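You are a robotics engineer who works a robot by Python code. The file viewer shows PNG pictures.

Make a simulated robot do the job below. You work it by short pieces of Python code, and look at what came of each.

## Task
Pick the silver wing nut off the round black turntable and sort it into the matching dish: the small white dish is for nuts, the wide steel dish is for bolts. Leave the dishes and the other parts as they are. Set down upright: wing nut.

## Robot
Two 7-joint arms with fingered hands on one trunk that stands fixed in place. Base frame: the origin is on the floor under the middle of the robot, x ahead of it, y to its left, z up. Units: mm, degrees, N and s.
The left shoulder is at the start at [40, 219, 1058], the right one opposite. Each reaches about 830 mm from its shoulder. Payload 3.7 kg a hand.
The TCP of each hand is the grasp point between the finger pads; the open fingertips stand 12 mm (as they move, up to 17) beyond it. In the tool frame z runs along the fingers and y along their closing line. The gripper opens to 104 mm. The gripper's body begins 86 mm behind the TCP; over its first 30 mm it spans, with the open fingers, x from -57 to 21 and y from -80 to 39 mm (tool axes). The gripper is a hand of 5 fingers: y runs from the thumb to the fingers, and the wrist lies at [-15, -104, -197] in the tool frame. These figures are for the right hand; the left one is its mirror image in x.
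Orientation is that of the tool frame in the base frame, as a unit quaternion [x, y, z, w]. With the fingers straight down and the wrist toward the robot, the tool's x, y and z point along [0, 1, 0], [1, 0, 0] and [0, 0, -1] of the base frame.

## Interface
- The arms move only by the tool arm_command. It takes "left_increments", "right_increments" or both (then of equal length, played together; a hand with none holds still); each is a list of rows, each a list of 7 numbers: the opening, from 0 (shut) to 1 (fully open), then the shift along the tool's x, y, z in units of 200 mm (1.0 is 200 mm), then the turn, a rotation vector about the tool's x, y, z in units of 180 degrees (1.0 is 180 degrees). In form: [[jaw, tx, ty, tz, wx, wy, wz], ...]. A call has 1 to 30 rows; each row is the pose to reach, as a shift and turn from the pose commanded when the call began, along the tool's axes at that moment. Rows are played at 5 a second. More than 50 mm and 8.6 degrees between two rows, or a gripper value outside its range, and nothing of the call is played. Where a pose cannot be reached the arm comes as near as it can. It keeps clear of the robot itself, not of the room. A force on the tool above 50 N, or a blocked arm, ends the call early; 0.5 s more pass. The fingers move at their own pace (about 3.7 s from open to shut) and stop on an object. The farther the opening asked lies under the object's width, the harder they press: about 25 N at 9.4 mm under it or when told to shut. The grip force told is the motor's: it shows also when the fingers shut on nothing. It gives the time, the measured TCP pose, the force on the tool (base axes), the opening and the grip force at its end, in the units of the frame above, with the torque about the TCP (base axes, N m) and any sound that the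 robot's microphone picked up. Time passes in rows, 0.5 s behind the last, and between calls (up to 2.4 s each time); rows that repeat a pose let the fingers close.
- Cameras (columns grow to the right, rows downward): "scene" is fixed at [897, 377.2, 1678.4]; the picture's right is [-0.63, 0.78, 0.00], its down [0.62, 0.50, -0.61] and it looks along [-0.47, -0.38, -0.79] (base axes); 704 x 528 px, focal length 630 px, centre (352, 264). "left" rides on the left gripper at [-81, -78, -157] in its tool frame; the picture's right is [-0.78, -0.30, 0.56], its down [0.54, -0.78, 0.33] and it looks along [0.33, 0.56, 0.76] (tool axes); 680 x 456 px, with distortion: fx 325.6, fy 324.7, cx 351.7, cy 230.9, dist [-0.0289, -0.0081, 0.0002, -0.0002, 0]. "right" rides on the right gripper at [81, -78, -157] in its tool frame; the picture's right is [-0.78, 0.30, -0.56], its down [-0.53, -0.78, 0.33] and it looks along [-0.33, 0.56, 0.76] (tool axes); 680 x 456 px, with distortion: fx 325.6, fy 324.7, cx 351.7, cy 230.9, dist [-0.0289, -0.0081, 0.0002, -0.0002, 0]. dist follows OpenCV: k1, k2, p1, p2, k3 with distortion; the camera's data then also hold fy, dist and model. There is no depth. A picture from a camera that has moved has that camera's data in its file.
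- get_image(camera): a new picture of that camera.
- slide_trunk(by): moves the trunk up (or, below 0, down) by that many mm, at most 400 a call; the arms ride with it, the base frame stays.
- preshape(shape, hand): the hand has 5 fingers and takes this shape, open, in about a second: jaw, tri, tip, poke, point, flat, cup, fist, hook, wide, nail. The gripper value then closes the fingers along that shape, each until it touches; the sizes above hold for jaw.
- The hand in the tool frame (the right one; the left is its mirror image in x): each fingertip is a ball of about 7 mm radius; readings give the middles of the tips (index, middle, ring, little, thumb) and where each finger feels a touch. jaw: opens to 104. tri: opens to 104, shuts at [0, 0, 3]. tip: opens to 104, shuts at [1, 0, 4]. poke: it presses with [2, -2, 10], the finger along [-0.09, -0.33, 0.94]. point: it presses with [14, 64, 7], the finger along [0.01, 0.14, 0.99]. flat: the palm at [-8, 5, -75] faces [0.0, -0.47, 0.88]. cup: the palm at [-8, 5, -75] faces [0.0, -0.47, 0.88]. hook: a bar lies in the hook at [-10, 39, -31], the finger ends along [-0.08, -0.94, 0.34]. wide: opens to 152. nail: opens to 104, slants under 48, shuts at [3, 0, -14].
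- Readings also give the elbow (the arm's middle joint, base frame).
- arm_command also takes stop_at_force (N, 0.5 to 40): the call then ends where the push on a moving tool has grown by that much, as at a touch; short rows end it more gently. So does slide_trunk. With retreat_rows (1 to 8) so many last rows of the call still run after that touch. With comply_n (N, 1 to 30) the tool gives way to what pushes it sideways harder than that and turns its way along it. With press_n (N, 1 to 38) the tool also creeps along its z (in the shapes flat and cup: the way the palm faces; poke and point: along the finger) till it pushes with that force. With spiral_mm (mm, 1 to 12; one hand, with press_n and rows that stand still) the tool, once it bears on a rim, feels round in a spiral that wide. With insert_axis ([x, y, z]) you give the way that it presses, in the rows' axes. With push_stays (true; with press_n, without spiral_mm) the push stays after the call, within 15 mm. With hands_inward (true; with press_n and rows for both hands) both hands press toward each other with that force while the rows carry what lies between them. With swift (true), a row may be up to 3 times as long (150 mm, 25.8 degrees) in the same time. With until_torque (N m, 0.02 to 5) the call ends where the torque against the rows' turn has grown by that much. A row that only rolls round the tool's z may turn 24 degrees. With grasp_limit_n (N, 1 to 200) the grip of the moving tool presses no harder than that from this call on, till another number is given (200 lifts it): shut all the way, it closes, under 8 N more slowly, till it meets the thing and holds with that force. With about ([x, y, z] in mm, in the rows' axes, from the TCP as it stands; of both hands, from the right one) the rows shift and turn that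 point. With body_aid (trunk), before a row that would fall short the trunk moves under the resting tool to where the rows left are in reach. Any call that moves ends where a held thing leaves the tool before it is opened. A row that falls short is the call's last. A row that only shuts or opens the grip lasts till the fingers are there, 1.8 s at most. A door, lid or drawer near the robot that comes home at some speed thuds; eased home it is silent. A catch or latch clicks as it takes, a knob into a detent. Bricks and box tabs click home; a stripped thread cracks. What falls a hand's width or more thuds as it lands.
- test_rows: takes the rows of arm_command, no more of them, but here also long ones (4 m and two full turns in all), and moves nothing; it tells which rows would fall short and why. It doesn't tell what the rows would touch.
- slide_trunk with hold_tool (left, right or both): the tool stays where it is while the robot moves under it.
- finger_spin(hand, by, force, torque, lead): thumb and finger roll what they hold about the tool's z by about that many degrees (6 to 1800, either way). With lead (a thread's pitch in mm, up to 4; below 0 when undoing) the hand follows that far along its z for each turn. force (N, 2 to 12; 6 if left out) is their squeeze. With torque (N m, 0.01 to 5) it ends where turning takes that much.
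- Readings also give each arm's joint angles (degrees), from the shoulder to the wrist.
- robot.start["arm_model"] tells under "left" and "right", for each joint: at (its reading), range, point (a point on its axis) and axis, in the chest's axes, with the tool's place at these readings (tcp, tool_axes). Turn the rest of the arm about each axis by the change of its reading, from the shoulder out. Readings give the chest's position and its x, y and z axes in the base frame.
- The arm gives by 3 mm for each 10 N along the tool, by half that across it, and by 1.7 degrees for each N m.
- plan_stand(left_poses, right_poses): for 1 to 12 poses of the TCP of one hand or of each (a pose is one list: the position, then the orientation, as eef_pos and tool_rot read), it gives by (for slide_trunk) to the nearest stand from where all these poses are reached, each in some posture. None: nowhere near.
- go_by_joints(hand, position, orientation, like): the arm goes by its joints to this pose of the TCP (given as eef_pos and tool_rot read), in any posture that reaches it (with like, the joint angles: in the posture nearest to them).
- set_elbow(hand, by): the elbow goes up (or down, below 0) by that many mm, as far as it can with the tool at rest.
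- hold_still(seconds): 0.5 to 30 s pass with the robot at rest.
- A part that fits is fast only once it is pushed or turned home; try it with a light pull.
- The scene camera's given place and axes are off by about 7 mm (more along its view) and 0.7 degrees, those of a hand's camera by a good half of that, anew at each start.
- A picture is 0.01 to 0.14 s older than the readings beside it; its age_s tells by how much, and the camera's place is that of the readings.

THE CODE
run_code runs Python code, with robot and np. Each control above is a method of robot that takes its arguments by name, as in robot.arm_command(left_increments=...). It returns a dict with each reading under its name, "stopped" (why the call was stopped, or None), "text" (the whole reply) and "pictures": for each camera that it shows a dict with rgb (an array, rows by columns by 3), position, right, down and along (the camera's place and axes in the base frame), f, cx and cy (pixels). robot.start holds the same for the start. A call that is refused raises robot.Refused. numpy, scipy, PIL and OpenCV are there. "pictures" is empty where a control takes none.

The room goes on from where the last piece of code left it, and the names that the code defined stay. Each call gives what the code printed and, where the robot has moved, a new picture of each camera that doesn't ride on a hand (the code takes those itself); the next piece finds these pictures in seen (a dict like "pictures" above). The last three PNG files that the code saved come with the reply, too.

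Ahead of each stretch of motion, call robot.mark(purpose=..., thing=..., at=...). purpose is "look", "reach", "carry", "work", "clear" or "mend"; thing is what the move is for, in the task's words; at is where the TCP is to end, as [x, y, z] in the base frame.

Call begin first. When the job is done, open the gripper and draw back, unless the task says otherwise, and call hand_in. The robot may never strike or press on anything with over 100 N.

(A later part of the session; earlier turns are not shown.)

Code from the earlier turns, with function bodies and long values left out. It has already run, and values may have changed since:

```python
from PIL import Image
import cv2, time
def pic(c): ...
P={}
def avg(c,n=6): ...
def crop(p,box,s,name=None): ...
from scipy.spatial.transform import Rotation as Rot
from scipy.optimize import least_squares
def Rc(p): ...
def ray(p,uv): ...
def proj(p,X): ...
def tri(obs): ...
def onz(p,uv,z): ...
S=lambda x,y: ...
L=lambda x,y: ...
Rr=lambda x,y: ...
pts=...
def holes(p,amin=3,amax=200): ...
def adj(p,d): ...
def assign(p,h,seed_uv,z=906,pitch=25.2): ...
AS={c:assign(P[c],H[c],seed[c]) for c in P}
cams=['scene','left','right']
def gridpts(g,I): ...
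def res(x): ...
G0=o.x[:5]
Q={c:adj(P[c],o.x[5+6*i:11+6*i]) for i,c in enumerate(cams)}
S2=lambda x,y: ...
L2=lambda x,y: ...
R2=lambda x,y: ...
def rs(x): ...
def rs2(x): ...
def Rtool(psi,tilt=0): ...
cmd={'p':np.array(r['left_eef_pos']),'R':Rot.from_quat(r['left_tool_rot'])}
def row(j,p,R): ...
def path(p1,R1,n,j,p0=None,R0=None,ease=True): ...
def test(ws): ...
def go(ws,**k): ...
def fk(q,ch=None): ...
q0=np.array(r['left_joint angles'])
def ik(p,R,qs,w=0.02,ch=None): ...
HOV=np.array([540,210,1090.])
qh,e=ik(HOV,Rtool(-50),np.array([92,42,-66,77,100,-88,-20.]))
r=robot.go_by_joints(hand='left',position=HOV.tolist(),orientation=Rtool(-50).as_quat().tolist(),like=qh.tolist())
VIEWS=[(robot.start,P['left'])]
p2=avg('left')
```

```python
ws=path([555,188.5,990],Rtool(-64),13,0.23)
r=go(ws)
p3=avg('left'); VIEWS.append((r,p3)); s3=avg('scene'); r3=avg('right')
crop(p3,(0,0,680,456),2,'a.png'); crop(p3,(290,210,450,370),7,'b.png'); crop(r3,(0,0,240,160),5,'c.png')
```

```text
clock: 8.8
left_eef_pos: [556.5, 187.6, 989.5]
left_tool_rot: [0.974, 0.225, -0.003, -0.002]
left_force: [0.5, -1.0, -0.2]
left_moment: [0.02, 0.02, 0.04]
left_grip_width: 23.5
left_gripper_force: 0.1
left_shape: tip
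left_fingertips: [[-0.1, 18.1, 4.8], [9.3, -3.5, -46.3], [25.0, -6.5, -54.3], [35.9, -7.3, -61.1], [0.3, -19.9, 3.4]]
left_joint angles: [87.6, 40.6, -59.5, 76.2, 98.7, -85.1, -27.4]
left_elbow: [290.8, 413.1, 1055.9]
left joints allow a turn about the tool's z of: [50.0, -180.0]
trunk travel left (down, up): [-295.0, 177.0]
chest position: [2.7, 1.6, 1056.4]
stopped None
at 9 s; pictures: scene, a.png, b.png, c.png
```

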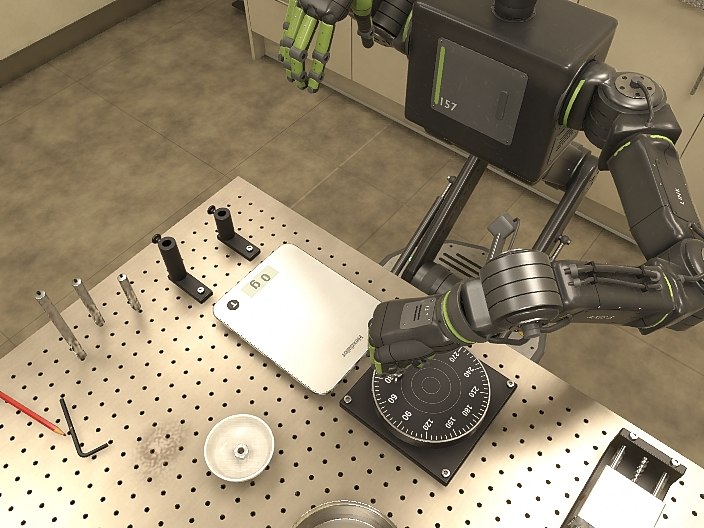

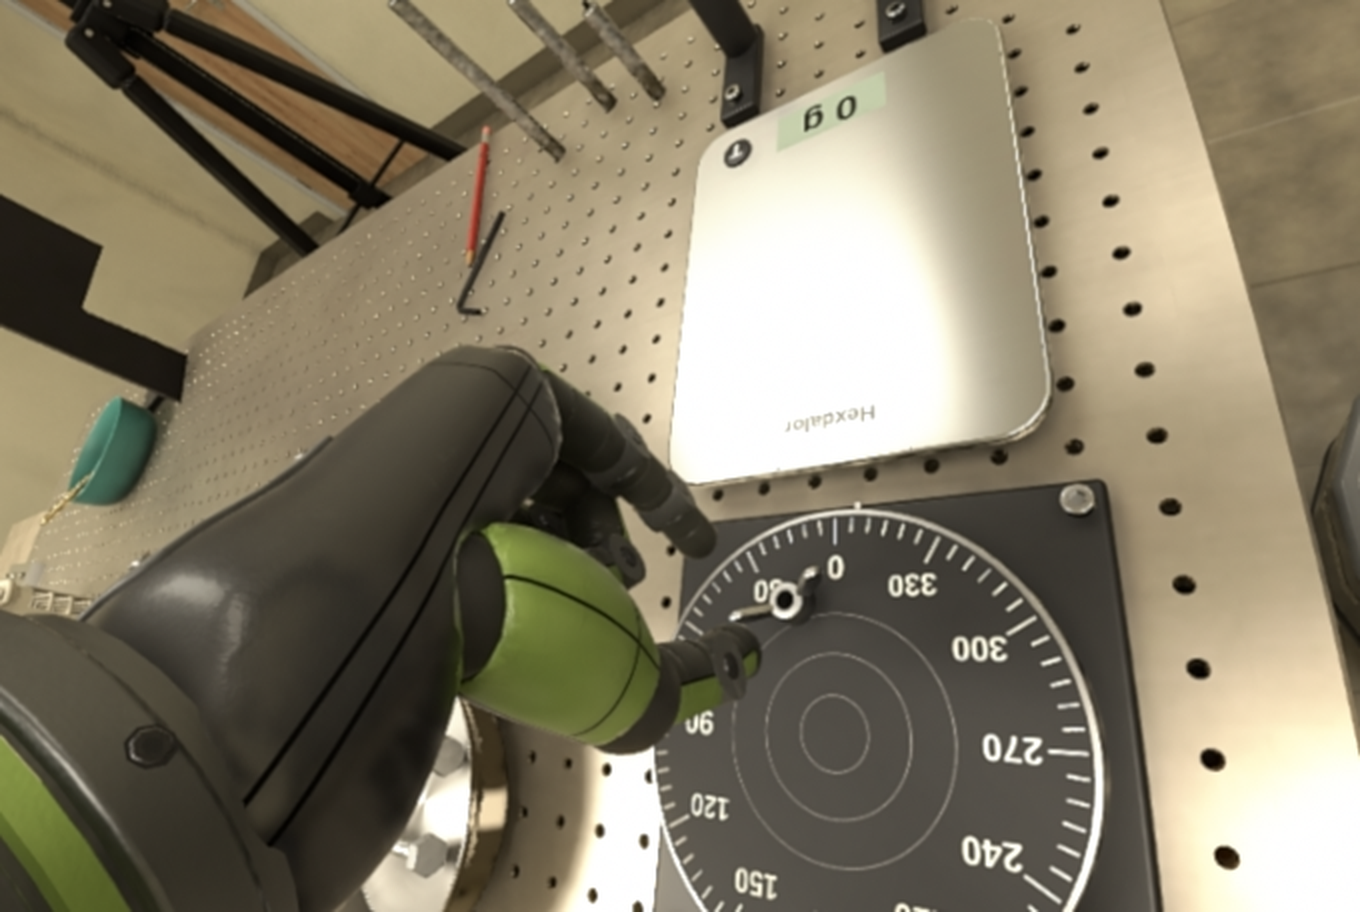

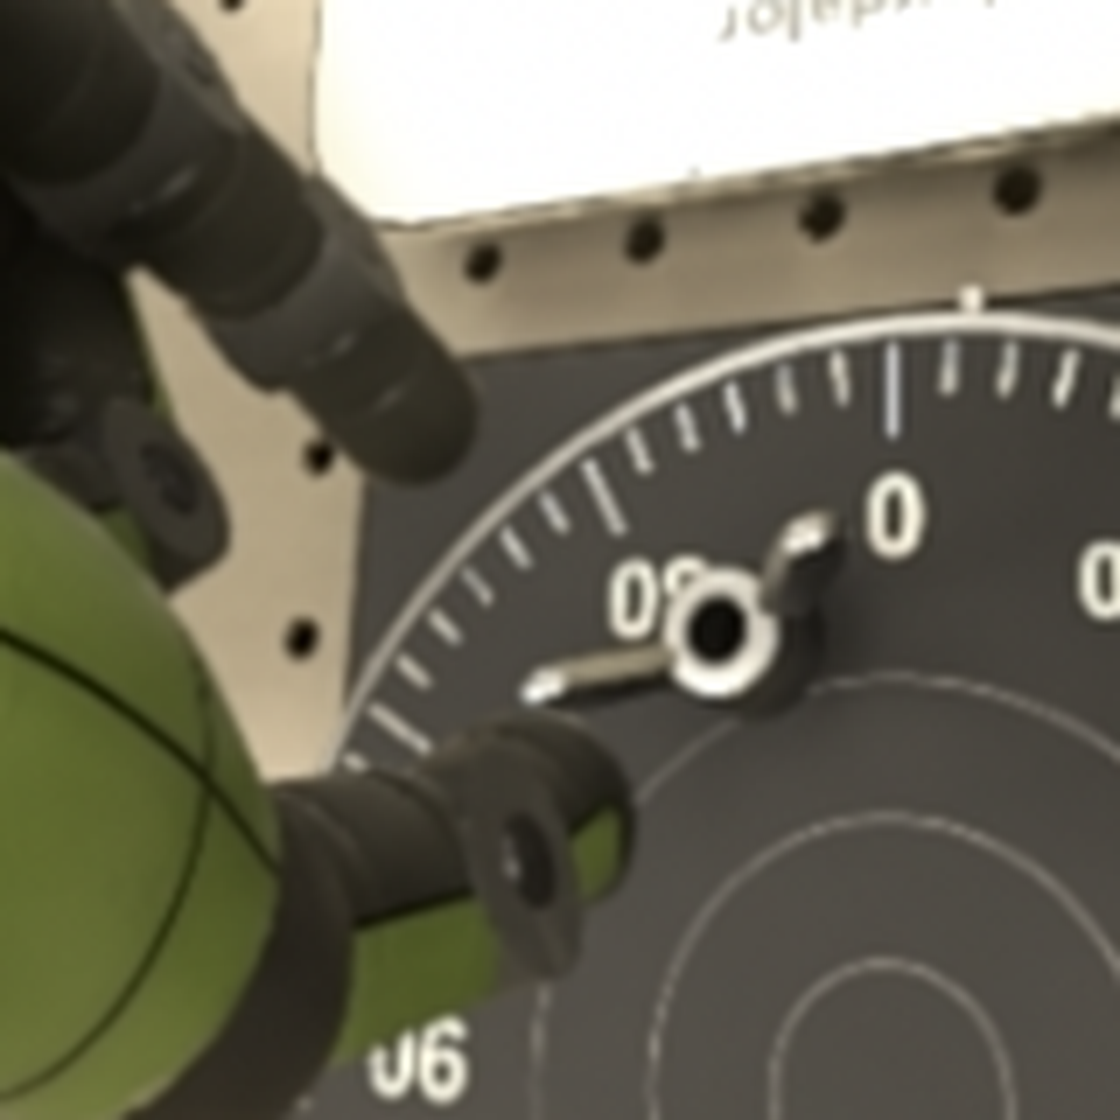

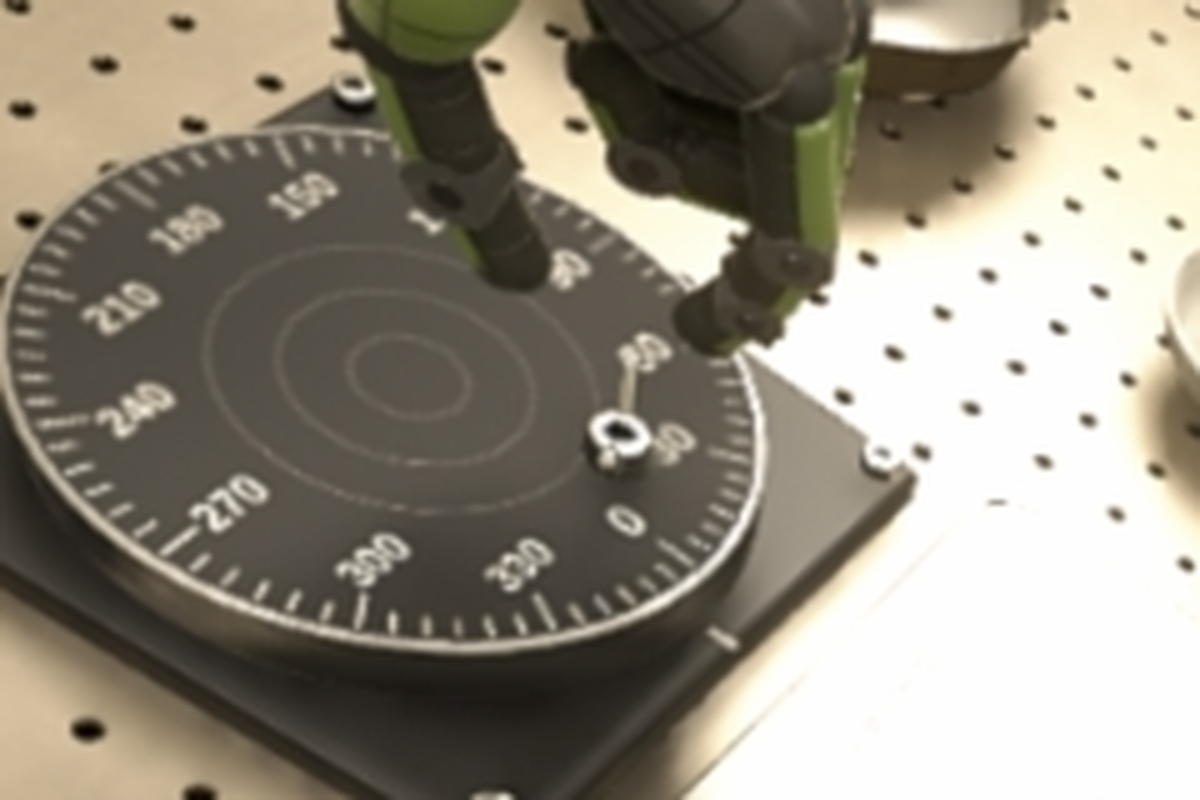

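```python
def fitcam(p,d0,verbose=True):
    h=holes(p,amax=300); d=np.array(d0,float)
    for tol in (0.35,0.2,0.08):
        q=adj(p,d); X=np.array([onz(q,u,G0[2])[:2] for u in h]); a=np.radians(G0[3]); R2_=np.array([[np.cos(a),-np.sin(a)],[np.sin(a),np.cos(a)]])
        G=(X-G0[:2])@R2_/25; I=np.round(G); ok=(np.abs(G-I).max(1)<tol)&(I[:,0]>=0)&(np.linalg.norm(G,axis=1)<20)
        f=lambda d:np.r_[((proj(adj(p,d),gridpts(G0,I[ok]))-h[ok])/0.3).ravel(),(d[:3]-d0[:3])/4,(d[3:]-d0[3:])/0.5]
        o=least_squares(f,d,loss='soft_l1'); d=o.x
    if verbose: print('n',ok.sum(),'of',len(h),'d',d,'rms',np.std(o.fun[:-6])*0.3)
    return adj(p,d)
dS=np.array([-17.69,1.88,-5.5,-0.07,-0.14,-0.19]); dL=np.array([-1.08,0.82,4.68,0.3,-0.34,-0.3]); dR=np.array([6.43,-1.39,-3.02,0.34,-0.02,-0.11])
def dLat(psi):
    Rz=Rot.from_euler('z',psi,degrees=True); return np.r_[Rz.apply(dL[:3]),Rz.apply(dL[3:])]
q2=fitcam(p2,dLat(-50)); q3=fitcam(p3,dLat(-64)); qr3=fitcam(r3,dR)
for rr,q in [(robot.start,Q['left']),(VIEWS[1][0],q2),(VIEWS[2][0],q3)]:
    Rt=Rot.from_quat(rr['left_tool_rot']); print(Rt.inv().apply(q['position']-rr['left_eef_pos']),np.degrees((Rt.inv()*Rot.from_matrix(Rc(q).T)).as_rotvec()))
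B=lambda x,y:np.array([290+x/7,210+y/7])
print('nut',tri([(q3,B(717,630)),(qr3,np.array([619,432])/5),(Q['scene'],pts['nut'][0]),(Q['left'],pts['nut'][1])]))
print('index',tri([(q3,B(410,418)),(qr3,np.array([708,322])/5)]))
print('thumb',tri([(q3,B(555,800)),(qr3,np.array([514,257])/5)]))
Rt=Rot.from_quat(r['left_tool_rot']); tipsW=Rt.apply(r['left_fingertips'])+r['left_eef_pos']; print(tipsW[[0,4]])
def overlay(q,box,s,curves,gain=1.0):
    im=np.array(crop(q,box,s)); im=(255*(im/255.)**gain).astype(np.uint8).copy()
    for X,col in curves:
        u=(np.atleast_2d(proj(q,X))-box[:2])*s
        cv2.polylines(im,[(u*16).astype(np.int32)],True,col,1,cv2.LINE_AA,4)
    return im
def ball(q,c,rad=7):
    d=c-q['position']; d/=np.linalg.norm(d); a=np.cross(d,[0,0,1.]); a/=np.linalg.norm(a); b=np.cross(d,a); t=np.linspace(0,2*np.pi,40)[:,None]
    return c+rad*(np.cos(t)*a+np.sin(t)*b)
def circ(c,rad,z):
    t=np.linspace(0,2*np.pi,60); return np.c_[c[0]+rad*np.cos(t),c[1]+rad*np.sin(t),np.full(60,z)]
NUT=np.array([550.4,186.3])
cv=lambda q:[(ball(q,tipsW[0]),(255,0,0)),(ball(q,tipsW[4]),(255,0,0)),(circ(NUT,6.3,955.3),(0,255,255)),(circ(NUT,7.5,947),(0,255,0))]
Image.fromarray(overlay(q3,(320,240,430,360),9,cv(q3),0.6)).save('a.png')
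Image.fromarray(overlay(qr3,(70,20,180,110),10,cv(qr3),0.6)).save('b.png')
def rect(q,o,ex,ey,xr,yr,s=20):
    xs=np.arange(xr[0],xr[1],1/s); ys=np.arange(yr[1],yr[0],-1/s); XX,YY=np.meshgrid(xs,ys)
    u=proj(q,o+XX.reshape(-1,1)*ex+YY.reshape(-1,1)*ey).reshape(*XX.shape,2).astype(np.float32)-0.5
    return cv2.remap(q['rgb'],u[...,0],u[...,1],cv2.INTER_CUBIC)
ew=np.array([np.cos(np.radians(25.9)),np.sin(np.radians(25.9)),0]); out=[]
for q in (q3,q2,Q['left']):
    im=rect(q,np.r_[NUT,947],ew,np.array([0,0,1.]),(-25,25),(-2,23)).astype(float)
    im=np.clip((im-30)*255/110,0,255).astype(np.uint8).copy()
    for x in range(-20,21,5):
        for z in range(0,21,5): cv2.circle(im,((x+25)*20,(23-z)*20),2,(255,0,0),-1)
    out.append(im)
Image.fromarray(np.vstack(out)).save('c.png')
```

```text
n 156 of 162 d [-3.14  1.59  6.82 -0.1  -0.35 -0.21] rms 0.16673183063608984
n 56 of 62 d [-4.53  1.74  7.98 -0.13 -0.24 -0.18] rms 0.2505635179988326
n 138 of 150 d [ 7.11 -1.78 -1.63  0.33 -0.01 -0.16] rms 0.18137513471873476
[ -81.51  -78.96 -160.33] [ -38.99  -39.03 -143.11]
[ -83.1   -80.24 -163.62] [ -38.94  -38.71 -143.31]
[ -85.06  -81.64 -165.34] [ -39.1   -38.97 -143.18]
nut (array([550.32, 186.3 , 955.35]), [array([-0.1,  0.2]), array([ 0.1, -0. ]), array([ 0.1, -0. ]), array([0.1, 0. ])])
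index (array([560.63, 174.  , 995.91]), [array([-0.8, -0.1]), array([-0.3,  0.3])])
thumb (array([542.63, 206.78, 997.94]), [array([-1.4, -0.4]), array([-0.5,  0.5])])
[[564.32 171.3  984.61]
 [548.02 205.62 986.2 ]]
at 9 s; pictures: a.png, b.png, c.png
```

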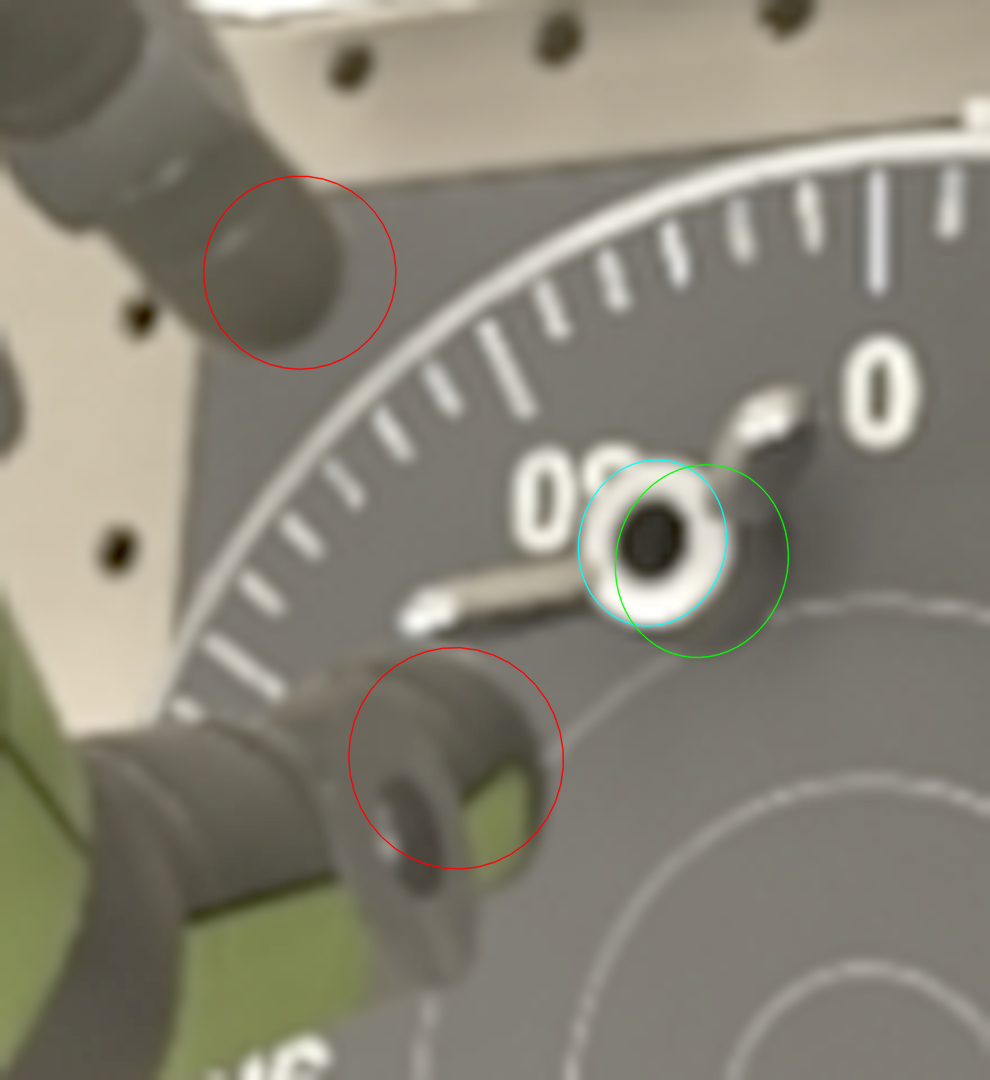

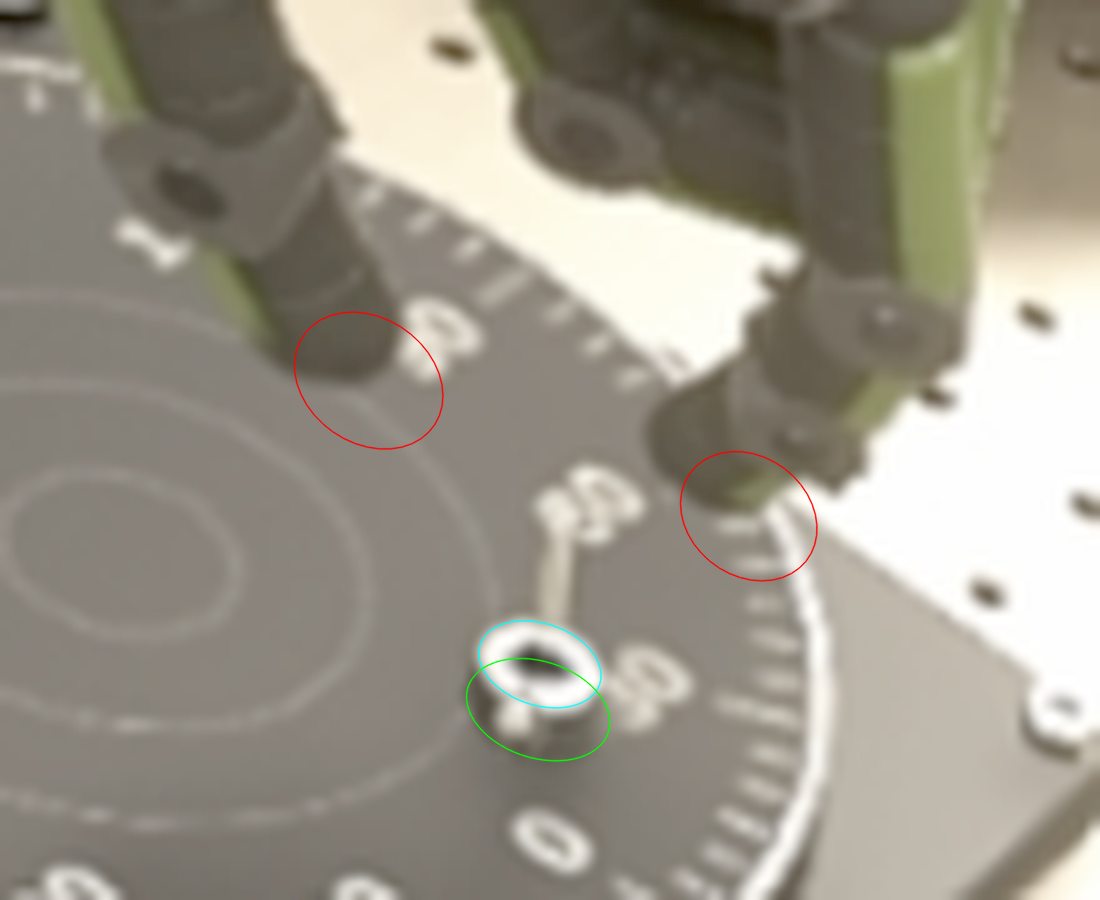

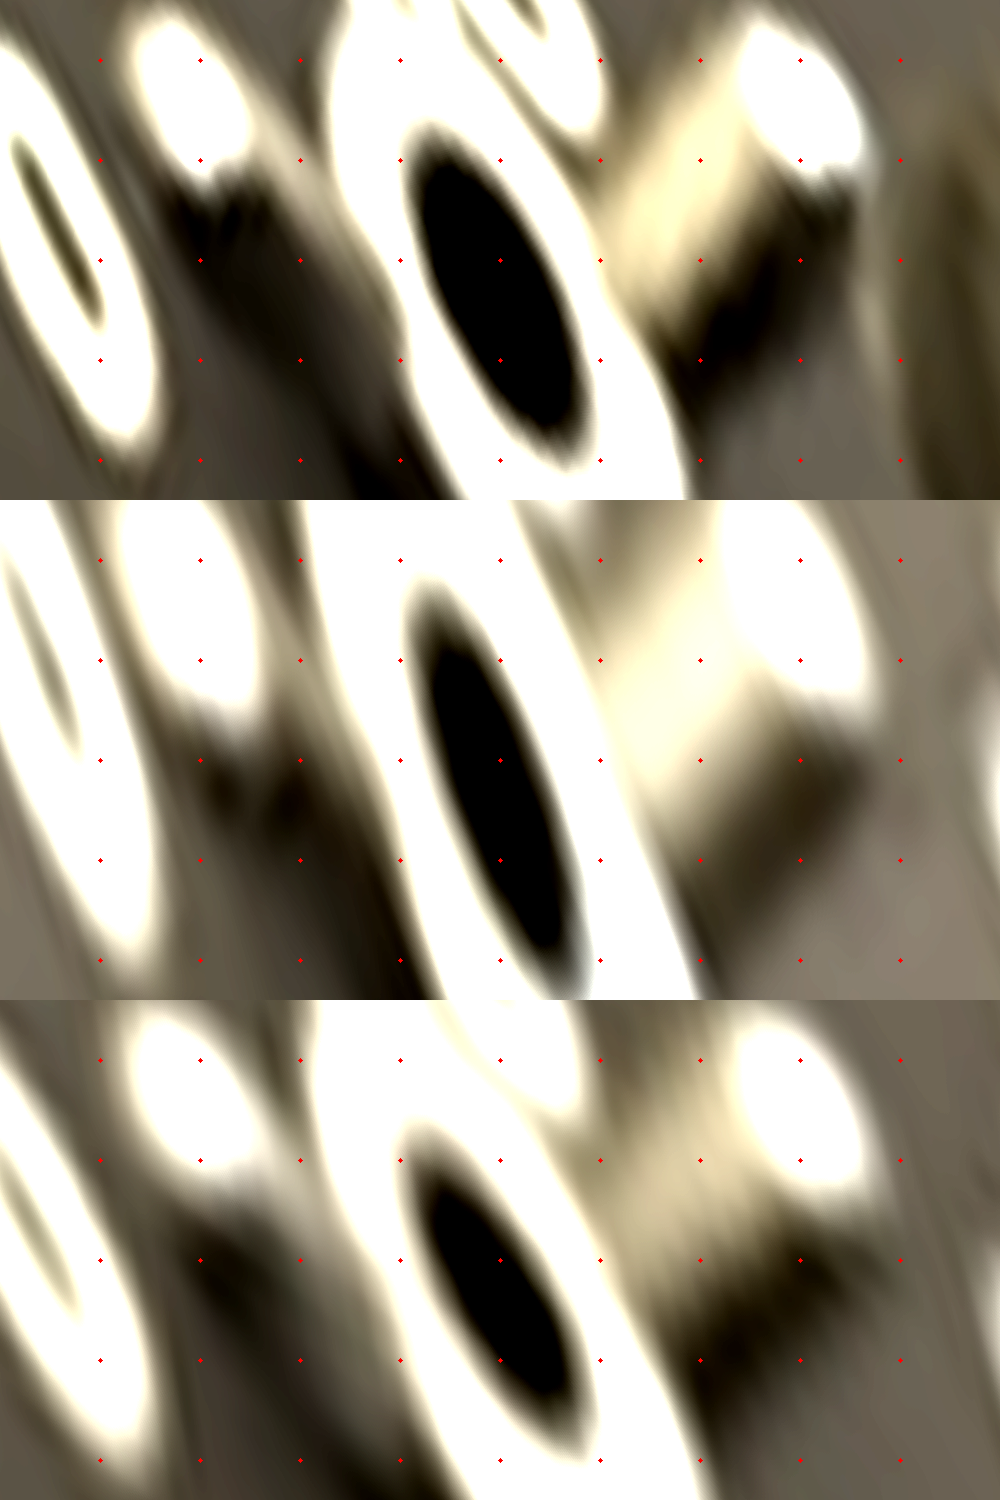

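```python
def gridassign(q,G=None):
    G=G0 if G is None else G
    h=holes(q,amax=300); X=np.array([onz(q,u,G[2])[:2] for u in h]); a=np.radians(G[3]); R2_=np.array([[np.cos(a),-np.sin(a)],[np.sin(a),np.cos(a)]])
    g=(X-G[:2])@R2_/G[4]; I=np.round(g); ok=(np.abs(g-I).max(1)<0.07)&(I[:,0]>=0)&(np.linalg.norm(g,axis=1)<20); return I[ok],h[ok]
LV=[(robot.start,P['left'],gridassign(Q['left'])),(VIEWS[1][0],p2,gridassign(q2)),(VIEWS[2][0],p3,gridassign(q3))]
RV=(r3,gridassign(qr3))
tipobs=[(0,B(410,418),np.array([70+71.2,20+44.8])),(4,B(555,803),np.array([70+32.8,20+31.8]))]
def leftcam(rr,p,he,e):
    Rt=Rot.from_quat(rr['left_tool_rot']); return adj(p,np.r_[Rt.apply(he[:3]),Rt.apply(he[3:])]+e)
def res(x,pitch=None):
    g=x[:5]; ds=x[5:11]; dr=x[11:17]; he=x[17:23]; E=x[23:].reshape(-1,6); out=[]
    if pitch: out.append([(g[4]-pitch)/0.002])
    out+= [((proj(adj(P['scene'],ds),gridpts(g,AS['scene'][0]))-AS['scene'][1])/0.3).ravel(),ds[:3]/6,ds[3:]/.5]
    qr=adj(RV[0],dr); out+=[((proj(qr,gridpts(g,RV[1][0]))-RV[1][1])/0.3).ravel(),dr[:3]/3.5,dr[3:]/.35,he[:3]/2.7,he[3:]/.28]
    for (rr,p,a),e in zip(LV,E):
        q=leftcam(rr,p,he,e); out+=[((proj(q,gridpts(g,a[0]))-a[1])/0.3).ravel(),e[:3]/0.7,e[3:]/0.15]
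    q=leftcam(LV[2][0],LV[2][1],he,E[2])
    for i,ul,ur in tipobs:
        X=tipsW[i]+E[2][:3]; out+=[(proj(q,X)-ul)/1.2,(proj(qr,X)-ur)/0.8]
    return np.concatenate(out)
for pitch in (None,25,25.4):
    o=least_squares(res,np.r_[G0,dS,dR,np.zeros(6+18)],kwargs=dict(pitch=pitch))
    print(pitch,o.cost,o.x[:5],np.sqrt(np.diag(np.linalg.inv(o.jac.T@o.jac)))[:5]); print(o.x[5:].reshape(-1,6)); print(o.fun[-8:])
```

```text
None 217.6951436439723 [437.25 149.61 898.51  -0.09  25.55] [0.63 0.6  1.43 0.16 0.1 ]
[[-6.33  3.91 -1.75 -0.07 -0.15 -0.14]
 [ 5.54 -8.4  -5.29  0.32 -0.04 -0.11]
 [-1.56 -1.11 -0.5  -0.26  0.2   0.16]
 [ 0.14  0.74 -0.41  0.11 -0.07 -0.08]
 [ 0.25 -0.17  0.79 -0.03 -0.03  0.  ]
 [-0.53 -0.29 -0.15  0.01  0.07  0.03]]
[ 1.18 -0.5  -0.64  1.03 -1.39  0.35 -0.72 -0.14]
25 232.57042761292482 [437.31 150.44 904.62  -0.09  25.  ] [0.63 0.58 0.89 0.16 0.  ]
[[-16.05  -0.22 -12.43  -0.07  -0.14  -0.14]
 [  8.97  -4.43  -8.69   0.33  -0.04  -0.11]
 [ -1.75  -0.04   0.6   -0.26   0.2    0.16]
 [  0.86  -0.02  -1.58   0.1   -0.07  -0.08]
 [  0.05   0.14   0.49  -0.03  -0.03   0.01]
 [ -1.04   0.06   1.61   0.     0.06   0.03]]
[ 0.63  0.48  0.72  1.81 -1.91  1.79 -0.    0.41]
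25.4 218.81022518553112 [437.26 149.84 900.19  -0.09  25.4 ] [0.63 0.58 0.89 0.16 0.  ]
[[-9.    2.78 -4.68 -0.07 -0.14 -0.14]
 [ 6.48 -7.31 -6.22  0.32 -0.04 -0.11]
 [-1.61 -0.82 -0.2  -0.26  0.2   0.16]
 [ 0.34  0.53 -0.73  0.11 -0.07 -0.08]
 [ 0.19 -0.08  0.71 -0.03 -0.03  0.  ]
 [-0.67 -0.19  0.33  0.01  0.07  0.03]]
[ 1.03 -0.23 -0.27  1.24 -1.53  0.74 -0.53  0.01]
at 9 s; pictures: none, as the robot has not moved
```

```python
Gold=G0.copy(); G0=o.x[:5].copy(); dS=o.x[5:11].copy(); dR=o.x[11:17].copy(); HE=o.x[17:23].copy(); EE=o.x[23:].reshape(-1,6).copy()
Q={'scene':adj(P['scene'],dS),'left':leftcam(LV[0][0],LV[0][1],HE,EE[0]),'right':fitcam(P['right'],dR)}
q2=leftcam(LV[1][0],LV[1][1],HE,EE[1]); q3=leftcam(LV[2][0],LV[2][1],HE,EE[2]); qr3=adj(r3,dR)
for k,v in pts.items():
    print(k,tri([(Q[c],uv) for c,uv in zip(cams,v) if uv is not None])[0])
print('nut',tri([(q3,B(717,630)),(qr3,np.array([619,432])/5),(Q['scene'],pts['nut'][0]),(Q['left'],pts['nut'][1])]))
print('wA',tri([(q3,B(806,534))]+[(Q[c],uv) for c,uv in zip(cams,pts['wA'])]))
print('wB',tri([(q3,B(543,688))]+[(Q[c],uv) for c,uv in zip(cams,pts['wB'])]))
print('cen',tri([(q3,np.array([834.5,734])/2)]+[(Q[c],uv) for c,uv in zip(cams,pts['cen'])]))
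for i,ul,ur in tipobs: print(i,tri([(q3,ul),(qr3,ur)]),tipsW[i])
oo=least_squares(rs,[743,93,940,40]); DISH=oo.x; print('dish',DISH)
oo=least_squares(rs2,[920,30],loss='soft_l1'); print('kink',oo.x)
S3=lambda x,y:np.array([195+x/10,405+y/10])
fp=[S3(*a) for a in [(278,500),(305,600),(440,668),(580,620),(660,450),(625,350),(320,378)]]
oo=least_squares(lambda x:[np.linalg.norm(onz(Q['scene'],u,x[0])[:2]-DISH[:2])-x[1] for u in fp],[908,24]); print('floor',oo.x,oo.fun)
ims=[rect(Q[c],np.array([DISH[0],DISH[1],916.5]),np.array([1.,0,0]),np.array([0,1.,0]),(-22,22),(-22,22),s=12) for c in cams]
Image.fromarray(np.hstack(ims)).save('a.png')
```

```text
n 9 of 165 d [ 6.61 -7.05 -7.16  0.3   0.02  0.06] rms 0.09891301088650116
s1 [462.8  149.74 920.36]
s2 [615.   149.63 920.05]
s3 [615.36 302.09 920.14]
s4 [463.08 302.02 920.13]
cen [538.78 225.79 936.3 ]
nut [554.06 183.87 944.79]
wA [539.89 176.83 953.79]
wB [568.32 190.72 953.03]
hex [749.69  89.58 916.74]
nut (array([554.01, 183.81, 944.69]), [array([-0. ,  0.1]), array([ 0.2, -0.1]), array([0.1, 0. ]), array([0.1, 0.1])])
wA (array([539.93, 176.8 , 953.87]), [array([0.3, 0.2]), array([-0.1, -0. ]), array([0.2, 0.3]), array([ 0.2, -0.3])])
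wB (array([568.37, 190.67, 953.15]), [array([0.3, 0.3]), array([ 0.1, -0.1]), array([0. , 0.6]), array([ 0.8, -0.3])])
cen (array([538.81, 225.85, 936.31]), [array([ 0.1, -0.3]), array([ 0.1, -0.1]), array([-0.3,  0.1]), array([0.2, 0.1])])
0 (array([564.23, 171.41, 985.7 ]), [array([-0.2, -0. ]), array([-0.1,  0.1])]) [564.32 171.3  984.61]
4 (array([546.58, 204.84, 987.02]), [array([-1.1, -0.3]), array([-0.4,  0.4])]) [548.02 205.62 986.2 ]
dish [750.31  89.45 930.29  40.96]
kink [914.02  32.97]
floor [909.52  23.82] [-0.65 -0.16 -0.19 -0.01  0.31  0.91 -0.21]
at 9 s; pictures: a.png
```

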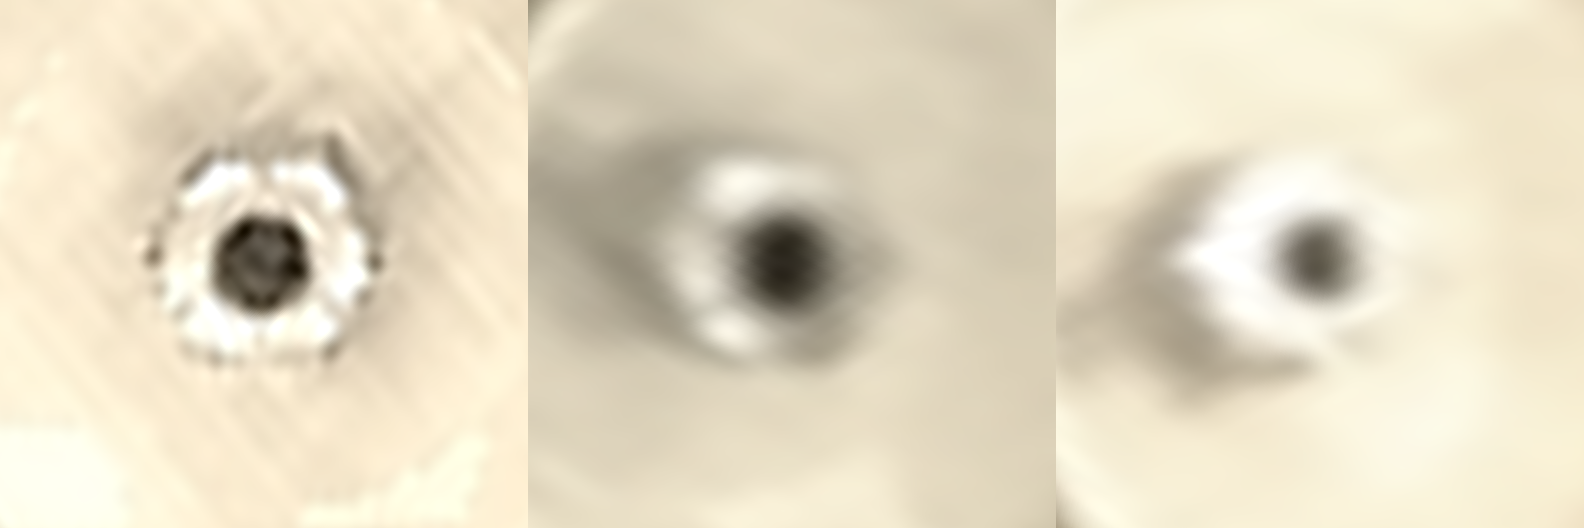

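```python
NUT=np.array([554.0,183.8]); ZT=936.3; ew=np.array([np.cos(np.radians(26)),np.sin(np.radians(26)),0]); nw=np.array([-ew[1],ew[0],0])
p3b=avg('left',24); q3b=dict(q3); q3b['rgb']=p3b['rgb']
im=rect(q3b,np.r_[NUT,ZT]+1.4*nw,ew,np.array([0,0,1.]),(-25,25),(-4,24),s=24).astype(float)
im=np.clip((im-30)*255/70,0,255).astype(np.uint8).copy()
for x in range(-20,21,5):
    for z in range(0,21,5): cv2.circle(im,((x+25)*24,(24-z)*24),2,(255,0,0),-1)
Image.fromarray(im).save('a.png')
im=np.array(crop(p3b,(355,272,420,322),18)).astype(float)
Image.fromarray((255*(np.clip((im-30)/225,0,1))**0.5).astype(np.uint8)).save('b.png')
Rt=Rot.from_quat(r['left_tool_rot']); T=lambda X:Rt.inv().apply(X-np.array(r['left_eef_pos']))
X,e=tri([(q3,B(528,860)),(qr3,np.array([70+19.0,20+19.3]))]); print('thumb IP',T(X),e)
X,e=tri([(q3,B(370,262)),(qr3,np.array([70+80.3,20+44.0]))]); print('index DIP',T(X),e)
X,e=tri([(q3,B(195,62)),(qr3,np.array([70+88.8,20+32.5]))]); print('index PIP',T(X),e)
crop(s3,(350,310,450,400),10,'c.png')
```

```text
thumb IP [ -8.56 -30.16 -17.05] [array([0.2, 0. ]), array([ 0.1, -0.1])]
index DIP [-6.81 26.9  -8.22] [array([-1.5, -0.2]), array([-0.5,  0.6])]
index PIP [-11.66  33.82 -34.43] [array([-1. , -0.1]), array([-0.3,  0.4])]
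at 9 s; pictures: a.png, b.png, c.png
```

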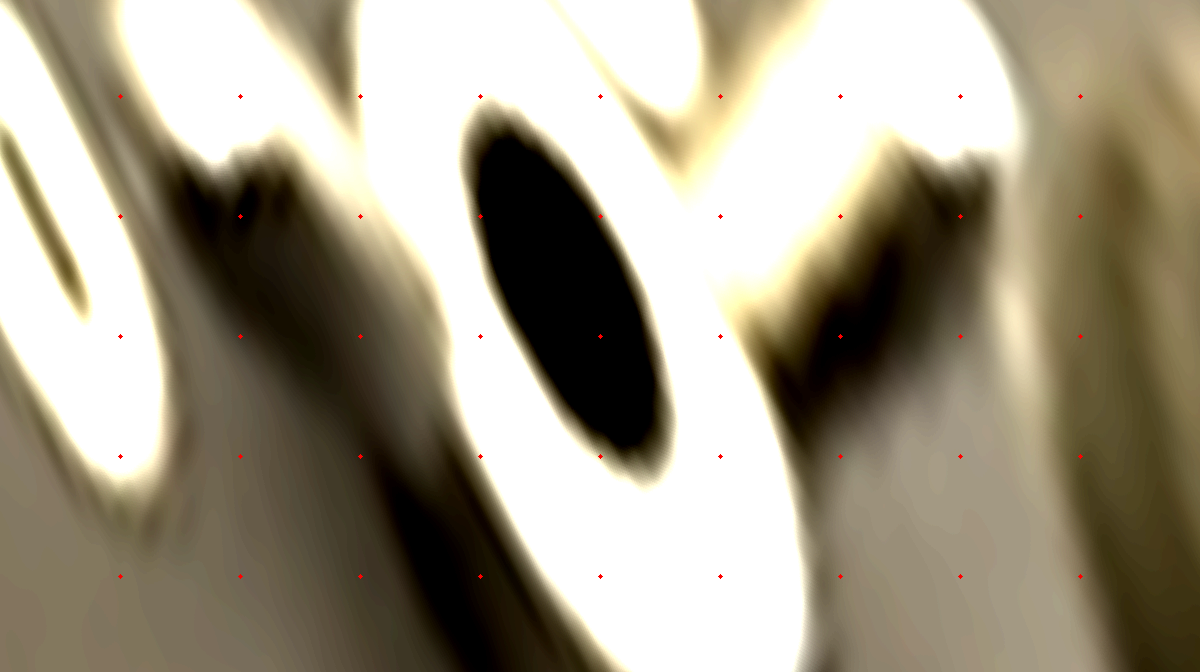

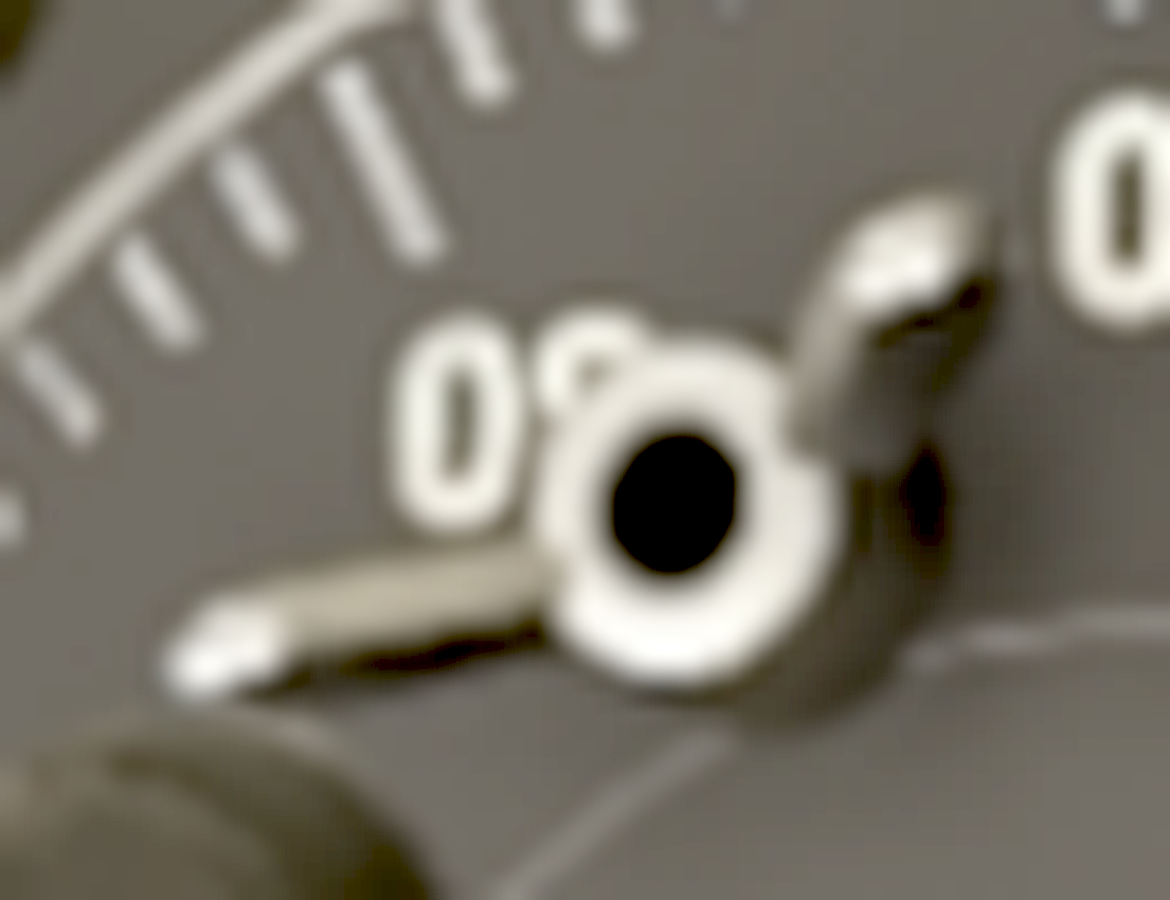

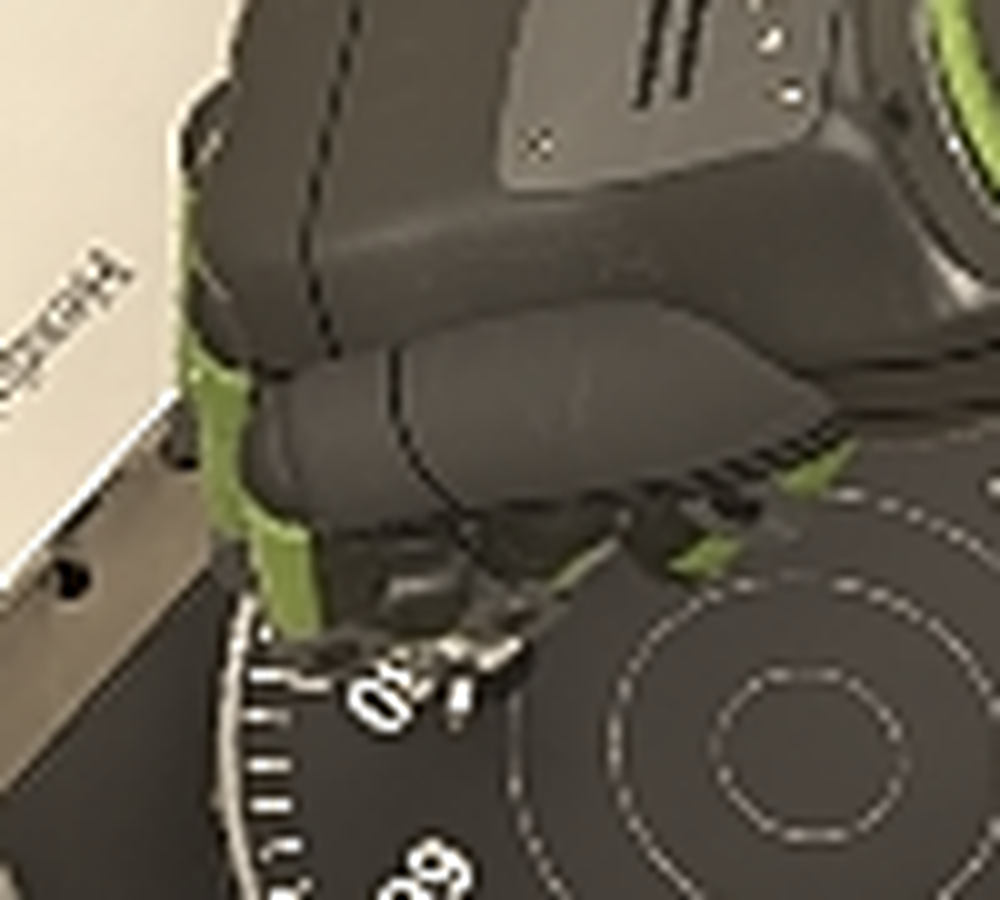

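```python
prof=np.array([[0,0],[23.8,0],[33,5],[40,21.3],[42,21.3]])
def d_dish(X):
    p=np.c_[np.hypot(X[:,0],X[:,1]),X[:,2]]; best=np.full(len(p),1e9)
    for a,b in zip(prof[:-1],prof[1:]):
        t=np.clip((p-a)@(b-a)/((b-a)@(b-a)),0,1); best=np.minimum(best,np.linalg.norm(p-a-t[:,None]*(b-a),axis=1))
    return best
HX=np.array([-0.6,0.1])
def d_hex(X):
    n=np.array([[np.cos(a),np.sin(a)] for a in np.radians(np.arange(30,390,60))]); dh=((X[:,:2]-HX)@n.T).max(1)-8.2; dz=X[:,2]-7.8
    return np.hypot(np.clip(dh,0,None),np.clip(dz,0,None))+np.minimum(np.maximum(dh,dz),0)
def clear(C,psi,s,h,half,op=2,lift=0):
    a=np.radians(psi); y=np.array([np.cos(a),np.sin(a),0]); x=np.array([-y[1],y[0],0]); z=np.array([0,0,1.]); c=np.r_[C,lift]
    pp=c+s*x+h*z; t=np.linspace(0,1,6)[:,None]
    th=pp-(half+7+op)*y+t*(-12*y+19.5*z); ix=pp+(half+7+op)*y+t*(11*y+13*z)
    wing=np.array([c+sg*u*x+(0.85*u-1.5)*z for sg in(-1,1) for u in np.linspace(7,17,6)])
    return dict(thD=(d_dish(th)-7-1.5*t[:,0]).min(),thH=d_hex(th).min()-7,ixD=(d_dish(ix)-7).min(),ixH=d_hex(ix).min()-7,base=d_hex(np.r_[C,2][None])[0]-7.3,wing=d_hex(wing).min()-1.4,flat=25.5-7.3-np.hypot(*C))
for s,h,half in [(0,7.3,6.3),(10.5,11.5,1.4),(12.5,13.3,1.4),(13.5,14.3,1.4),(14.5,15,1.4)]:
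  for lift in (0,1.5):
    for side in ('near','far'):
        best=None
        for psi in (-15,-5,5):
            for az in (np.arange(110,271,5) if side=='near' else np.arange(-90,71,5)):
                for rr_ in (16.5,17,17.5):
                    C=rr_*np.array([np.cos(np.radians(az)),np.sin(np.radians(az))]); c=clear(C,psi,s,h,half,lift=lift); m=min(c['thD'],c['thH'],c['ixD'],c['ixH'],c['wing'],c['base']+1,c['flat']+1)
                    if best is None or m>best[0]: best=(m,psi,az,rr_,c)
        print(s,h,lift,side,np.round(best[:4],1),{k:round(float(v),1) for k,v in best[4].items()})
```

```text
0 7.3 0 near [ -1.4 -15.  255.   17.5] {'thD': -0.3, 'thH': 7.5, 'ixD': -0.3, 'ixH': 5.8, 'base': 1.5, 'wing': -1.4, 'flat': 0.7}
0 7.3 0 far [ -1.4  -5.  -90.   17.5] {'thD': 0.2, 'thH': 5.6, 'ixD': -0.8, 'ixH': 8.0, 'base': 2.1, 'wing': -1.4, 'flat': 0.7}
0 7.3 1.5 near [ -1.  -15.  260.   17.5] {'thD': 1.5, 'thH': 6.4, 'ixD': -0.2, 'ixH': 6.2, 'base': 1.8, 'wing': -1.0, 'flat': 0.7}
0 7.3 1.5 far [ -1.   -5.  -90.   17.5] {'thD': 1.5, 'thH': 5.7, 'ixD': -0.2, 'ixH': 8.0, 'base': 2.1, 'wing': -1.0, 'flat': 0.7}
10.5 11.5 0 near [ -1.6  -5.  265.   17.5] {'thD': 4.5, 'thH': -1.6, 'ixD': 4.5, 'ixH': -1.0, 'base': 2.0, 'wing': -1.4, 'flat': 0.7}
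10.5 11.5 0 far [ -1.8   5.  -85.   17.5] {'thD': 4.5, 'thH': -1.8, 'ixD': 4.5, 'ixH': -0.9, 'base': 2.0, 'wing': -1.4, 'flat': 0.7}
10.5 11.5 1.5 near [ -1.    5.  270.   17.5] {'thD': 6.0, 'thH': 0.3, 'ixD': 6.0, 'ixH': -0.7, 'base': 2.1, 'wing': -1.0, 'flat': 0.7}
10.5 11.5 1.5 far [ -1.    5.  -90.   17.5] {'thD': 6.0, 'thH': 0.3, 'ixD': 6.0, 'ixH': -0.7, 'base': 2.1, 'wing': -1.0, 'flat': 0.7}
12.5 13.3 0 near [ -1.4 -15.  255.   17.5] {'thD': 6.3, 'thH': -1.1, 'ixD': 6.3, 'ixH': -0.4, 'base': 1.5, 'wing': -1.4, 'flat': 0.7}
12.5 13.3 0 far [ -1.4  -5.  -90.   17.5] {'thD': 6.3, 'thH': -1.3, 'ixD': 6.3, 'ixH': 0.6, 'base': 2.1, 'wing': -1.4, 'flat': 0.7}
12.5 13.3 1.5 near [  0.  -15.  190.   16.5] {'thD': 0.8, 'thH': 11.5, 'ixD': 7.8, 'ixH': 0.0, 'base': -0.5, 'wing': 4.3, 'flat': 1.7}
12.5 13.3 1.5 far [  0.  -15.  -75.   16.5] {'thD': 7.8, 'thH': 0.0, 'ixD': 5.2, 'ixH': 5.9, 'base': 0.5, 'wing': 0.3, 'flat': 1.7}
13.5 14.3 0 near [ -0.5 -15.  185.   16.5] {'thD': -0.3, 'thH': 12.4, 'ixD': 7.3, 'ixH': -0.5, 'base': -1.0, 'wing': 5.2, 'flat': 1.7}
13.5 14.3 0 far [ -0.5 -15.  -75.   16.5] {'thD': 7.3, 'thH': -0.5, 'ixD': 5.0, 'ixH': 5.4, 'base': 0.5, 'wing': -0.2, 'flat': 1.7}
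13.5 14.3 1.5 near [  1. -15. 190.  17.] {'thD': 1.0, 'thH': 12.5, 'ixD': 8.8, 'ixH': 1.0, 'base': 0.0, 'wing': 4.7, 'flat': 1.2}
13.5 14.3 1.5 far [  1.  -15.  -75.   17.5] {'thD': 8.8, 'thH': 1.0, 'ixD': 5.3, 'ixH': 6.8, 'base': 1.5, 'wing': 1.0, 'flat': 0.7}
14.5 15 0 near [  0.2 -15.  190.   16.5] {'thD': 0.6, 'thH': 12.1, 'ixD': 8.0, 'ixH': 0.2, 'base': -0.5, 'wing': 4.3, 'flat': 1.7}
14.5 15 0 far [  0.2 -15.  -75.   17.5] {'thD': 8.0, 'thH': 0.2, 'ixD': 4.9, 'ixH': 6.2, 'base': 1.5, 'wing': 0.5, 'flat': 0.7}
14.5 15 1.5 near [  1.7 -15.  195.   17.5] {'thD': 1.7, 'thH': 12.5, 'ixD': 9.5, 'ixH': 1.7, 'base': 0.9, 'wing': 4.0, 'flat': 0.7}
14.5 15 1.5 far [  1.7 -15.  -70.   17.5] {'thD': 9.5, 'thH': 1.7, 'ixD': 4.9, 'ixH': 7.9, 'base': 1.0, 'wing': 1.9, 'flat': 0.7}
at 9 s; pictures: none, as the robot has not moved
```

```python
tgt=cmd['p']+np.array([10.65,2.47,-35.6])
robot.mark(purpose="reach",thing="silver wing nut",at=tgt.round(0).tolist())
r=go(path(tgt,Rtool(-64,-4),7,0.135))
def look(name=('a.png','b.png')):
    pl=avg('left'); pr=avg('right')
    Rt=Rot.from_quat(r['left_tool_rot'])
    ql=fitcam(pl,np.r_[Rt.apply(HE[:3]),Rt.apply(HE[3:])]); qr=fitcam(pr,dR)
    print('HE pred',np.r_[Rt.apply(HE[:3]),Rt.apply(HE[3:])])
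    tw=Rt.apply(r['left_fingertips'])+r['left_eef_pos']
    return ql,qr,tw
q4,qr4,tw=look()
N=lambda X:np.array([(X-np.r_[NUT,ZT])@ew,(X-np.r_[NUT,ZT])@nw,X[2]-ZT])
print('tips in nut frame',N(tw[0]),N(tw[4]))
cv=lambda q:[(ball(q,tw[0]),(255,0,0)),(ball(q,tw[4]),(255,0,0)),(circ(NUT,6.3,944.7),(0,255,255)),(ball(q,np.r_[NUT,ZT+14.3]+13.8*ew,0.5),(0,255,0)),(tw[[0,4]],(255,255,0))]
Image.fromarray(overlay(q4,(330,255,420,345),12,cv(q4),0.6)).save('a.png')
Image.fromarray(overlay(qr4,(85,35,165,105),14,cv(qr4),0.6)).save('b.png')
```

```text
clock: 10.7
left_eef_pos: [564.0, 192.2, 953.8]
left_tool_rot: [0.974, 0.225, 0.008, 0.034]
left_force: [0.4, -0.5, 0.2]
left_moment: [0.02, 0.0, 0.03]
left_grip_width: 11.6
left_gripper_force: 0.0
left_shape: tip
left_fingertips: [[0.6, 14.6, 4.5], [9.3, -3.5, -46.3], [25.2, -7.4, -56.0], [36.8, -8.1, -61.2], [-0.2, -14.9, 3.6]]
left_joint angles: [82.0, 43.5, -59.4, 78.1, 99.8, -78.0, -31.2]
left_elbow: [281.5, 425.6, 1032.7]
left joints allow a turn about the tool's z of: [60.0, -200.0]
trunk travel left (down, up): [-295.0, 177.0]
chest position: [2.6, 1.8, 1056.7]
stopped None
n 10 of 41 d [-2.6  -1.35  0.42 -0.01 -0.2  -0.21] rms 0.053830647317663495
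n 9 of 151 d [ 6.8  -7.62 -6.13  0.35 -0.02 -0.04] rms 0.05880321358925754
HE pred [-1.81  0.04  0.15 -0.14 -0.3  -0.15]
tips in nut frame [ 13.28 -11.71  14.03] [12.47 17.78 12.87]
at 11 s; pictures: scene, a.png, b.png
```

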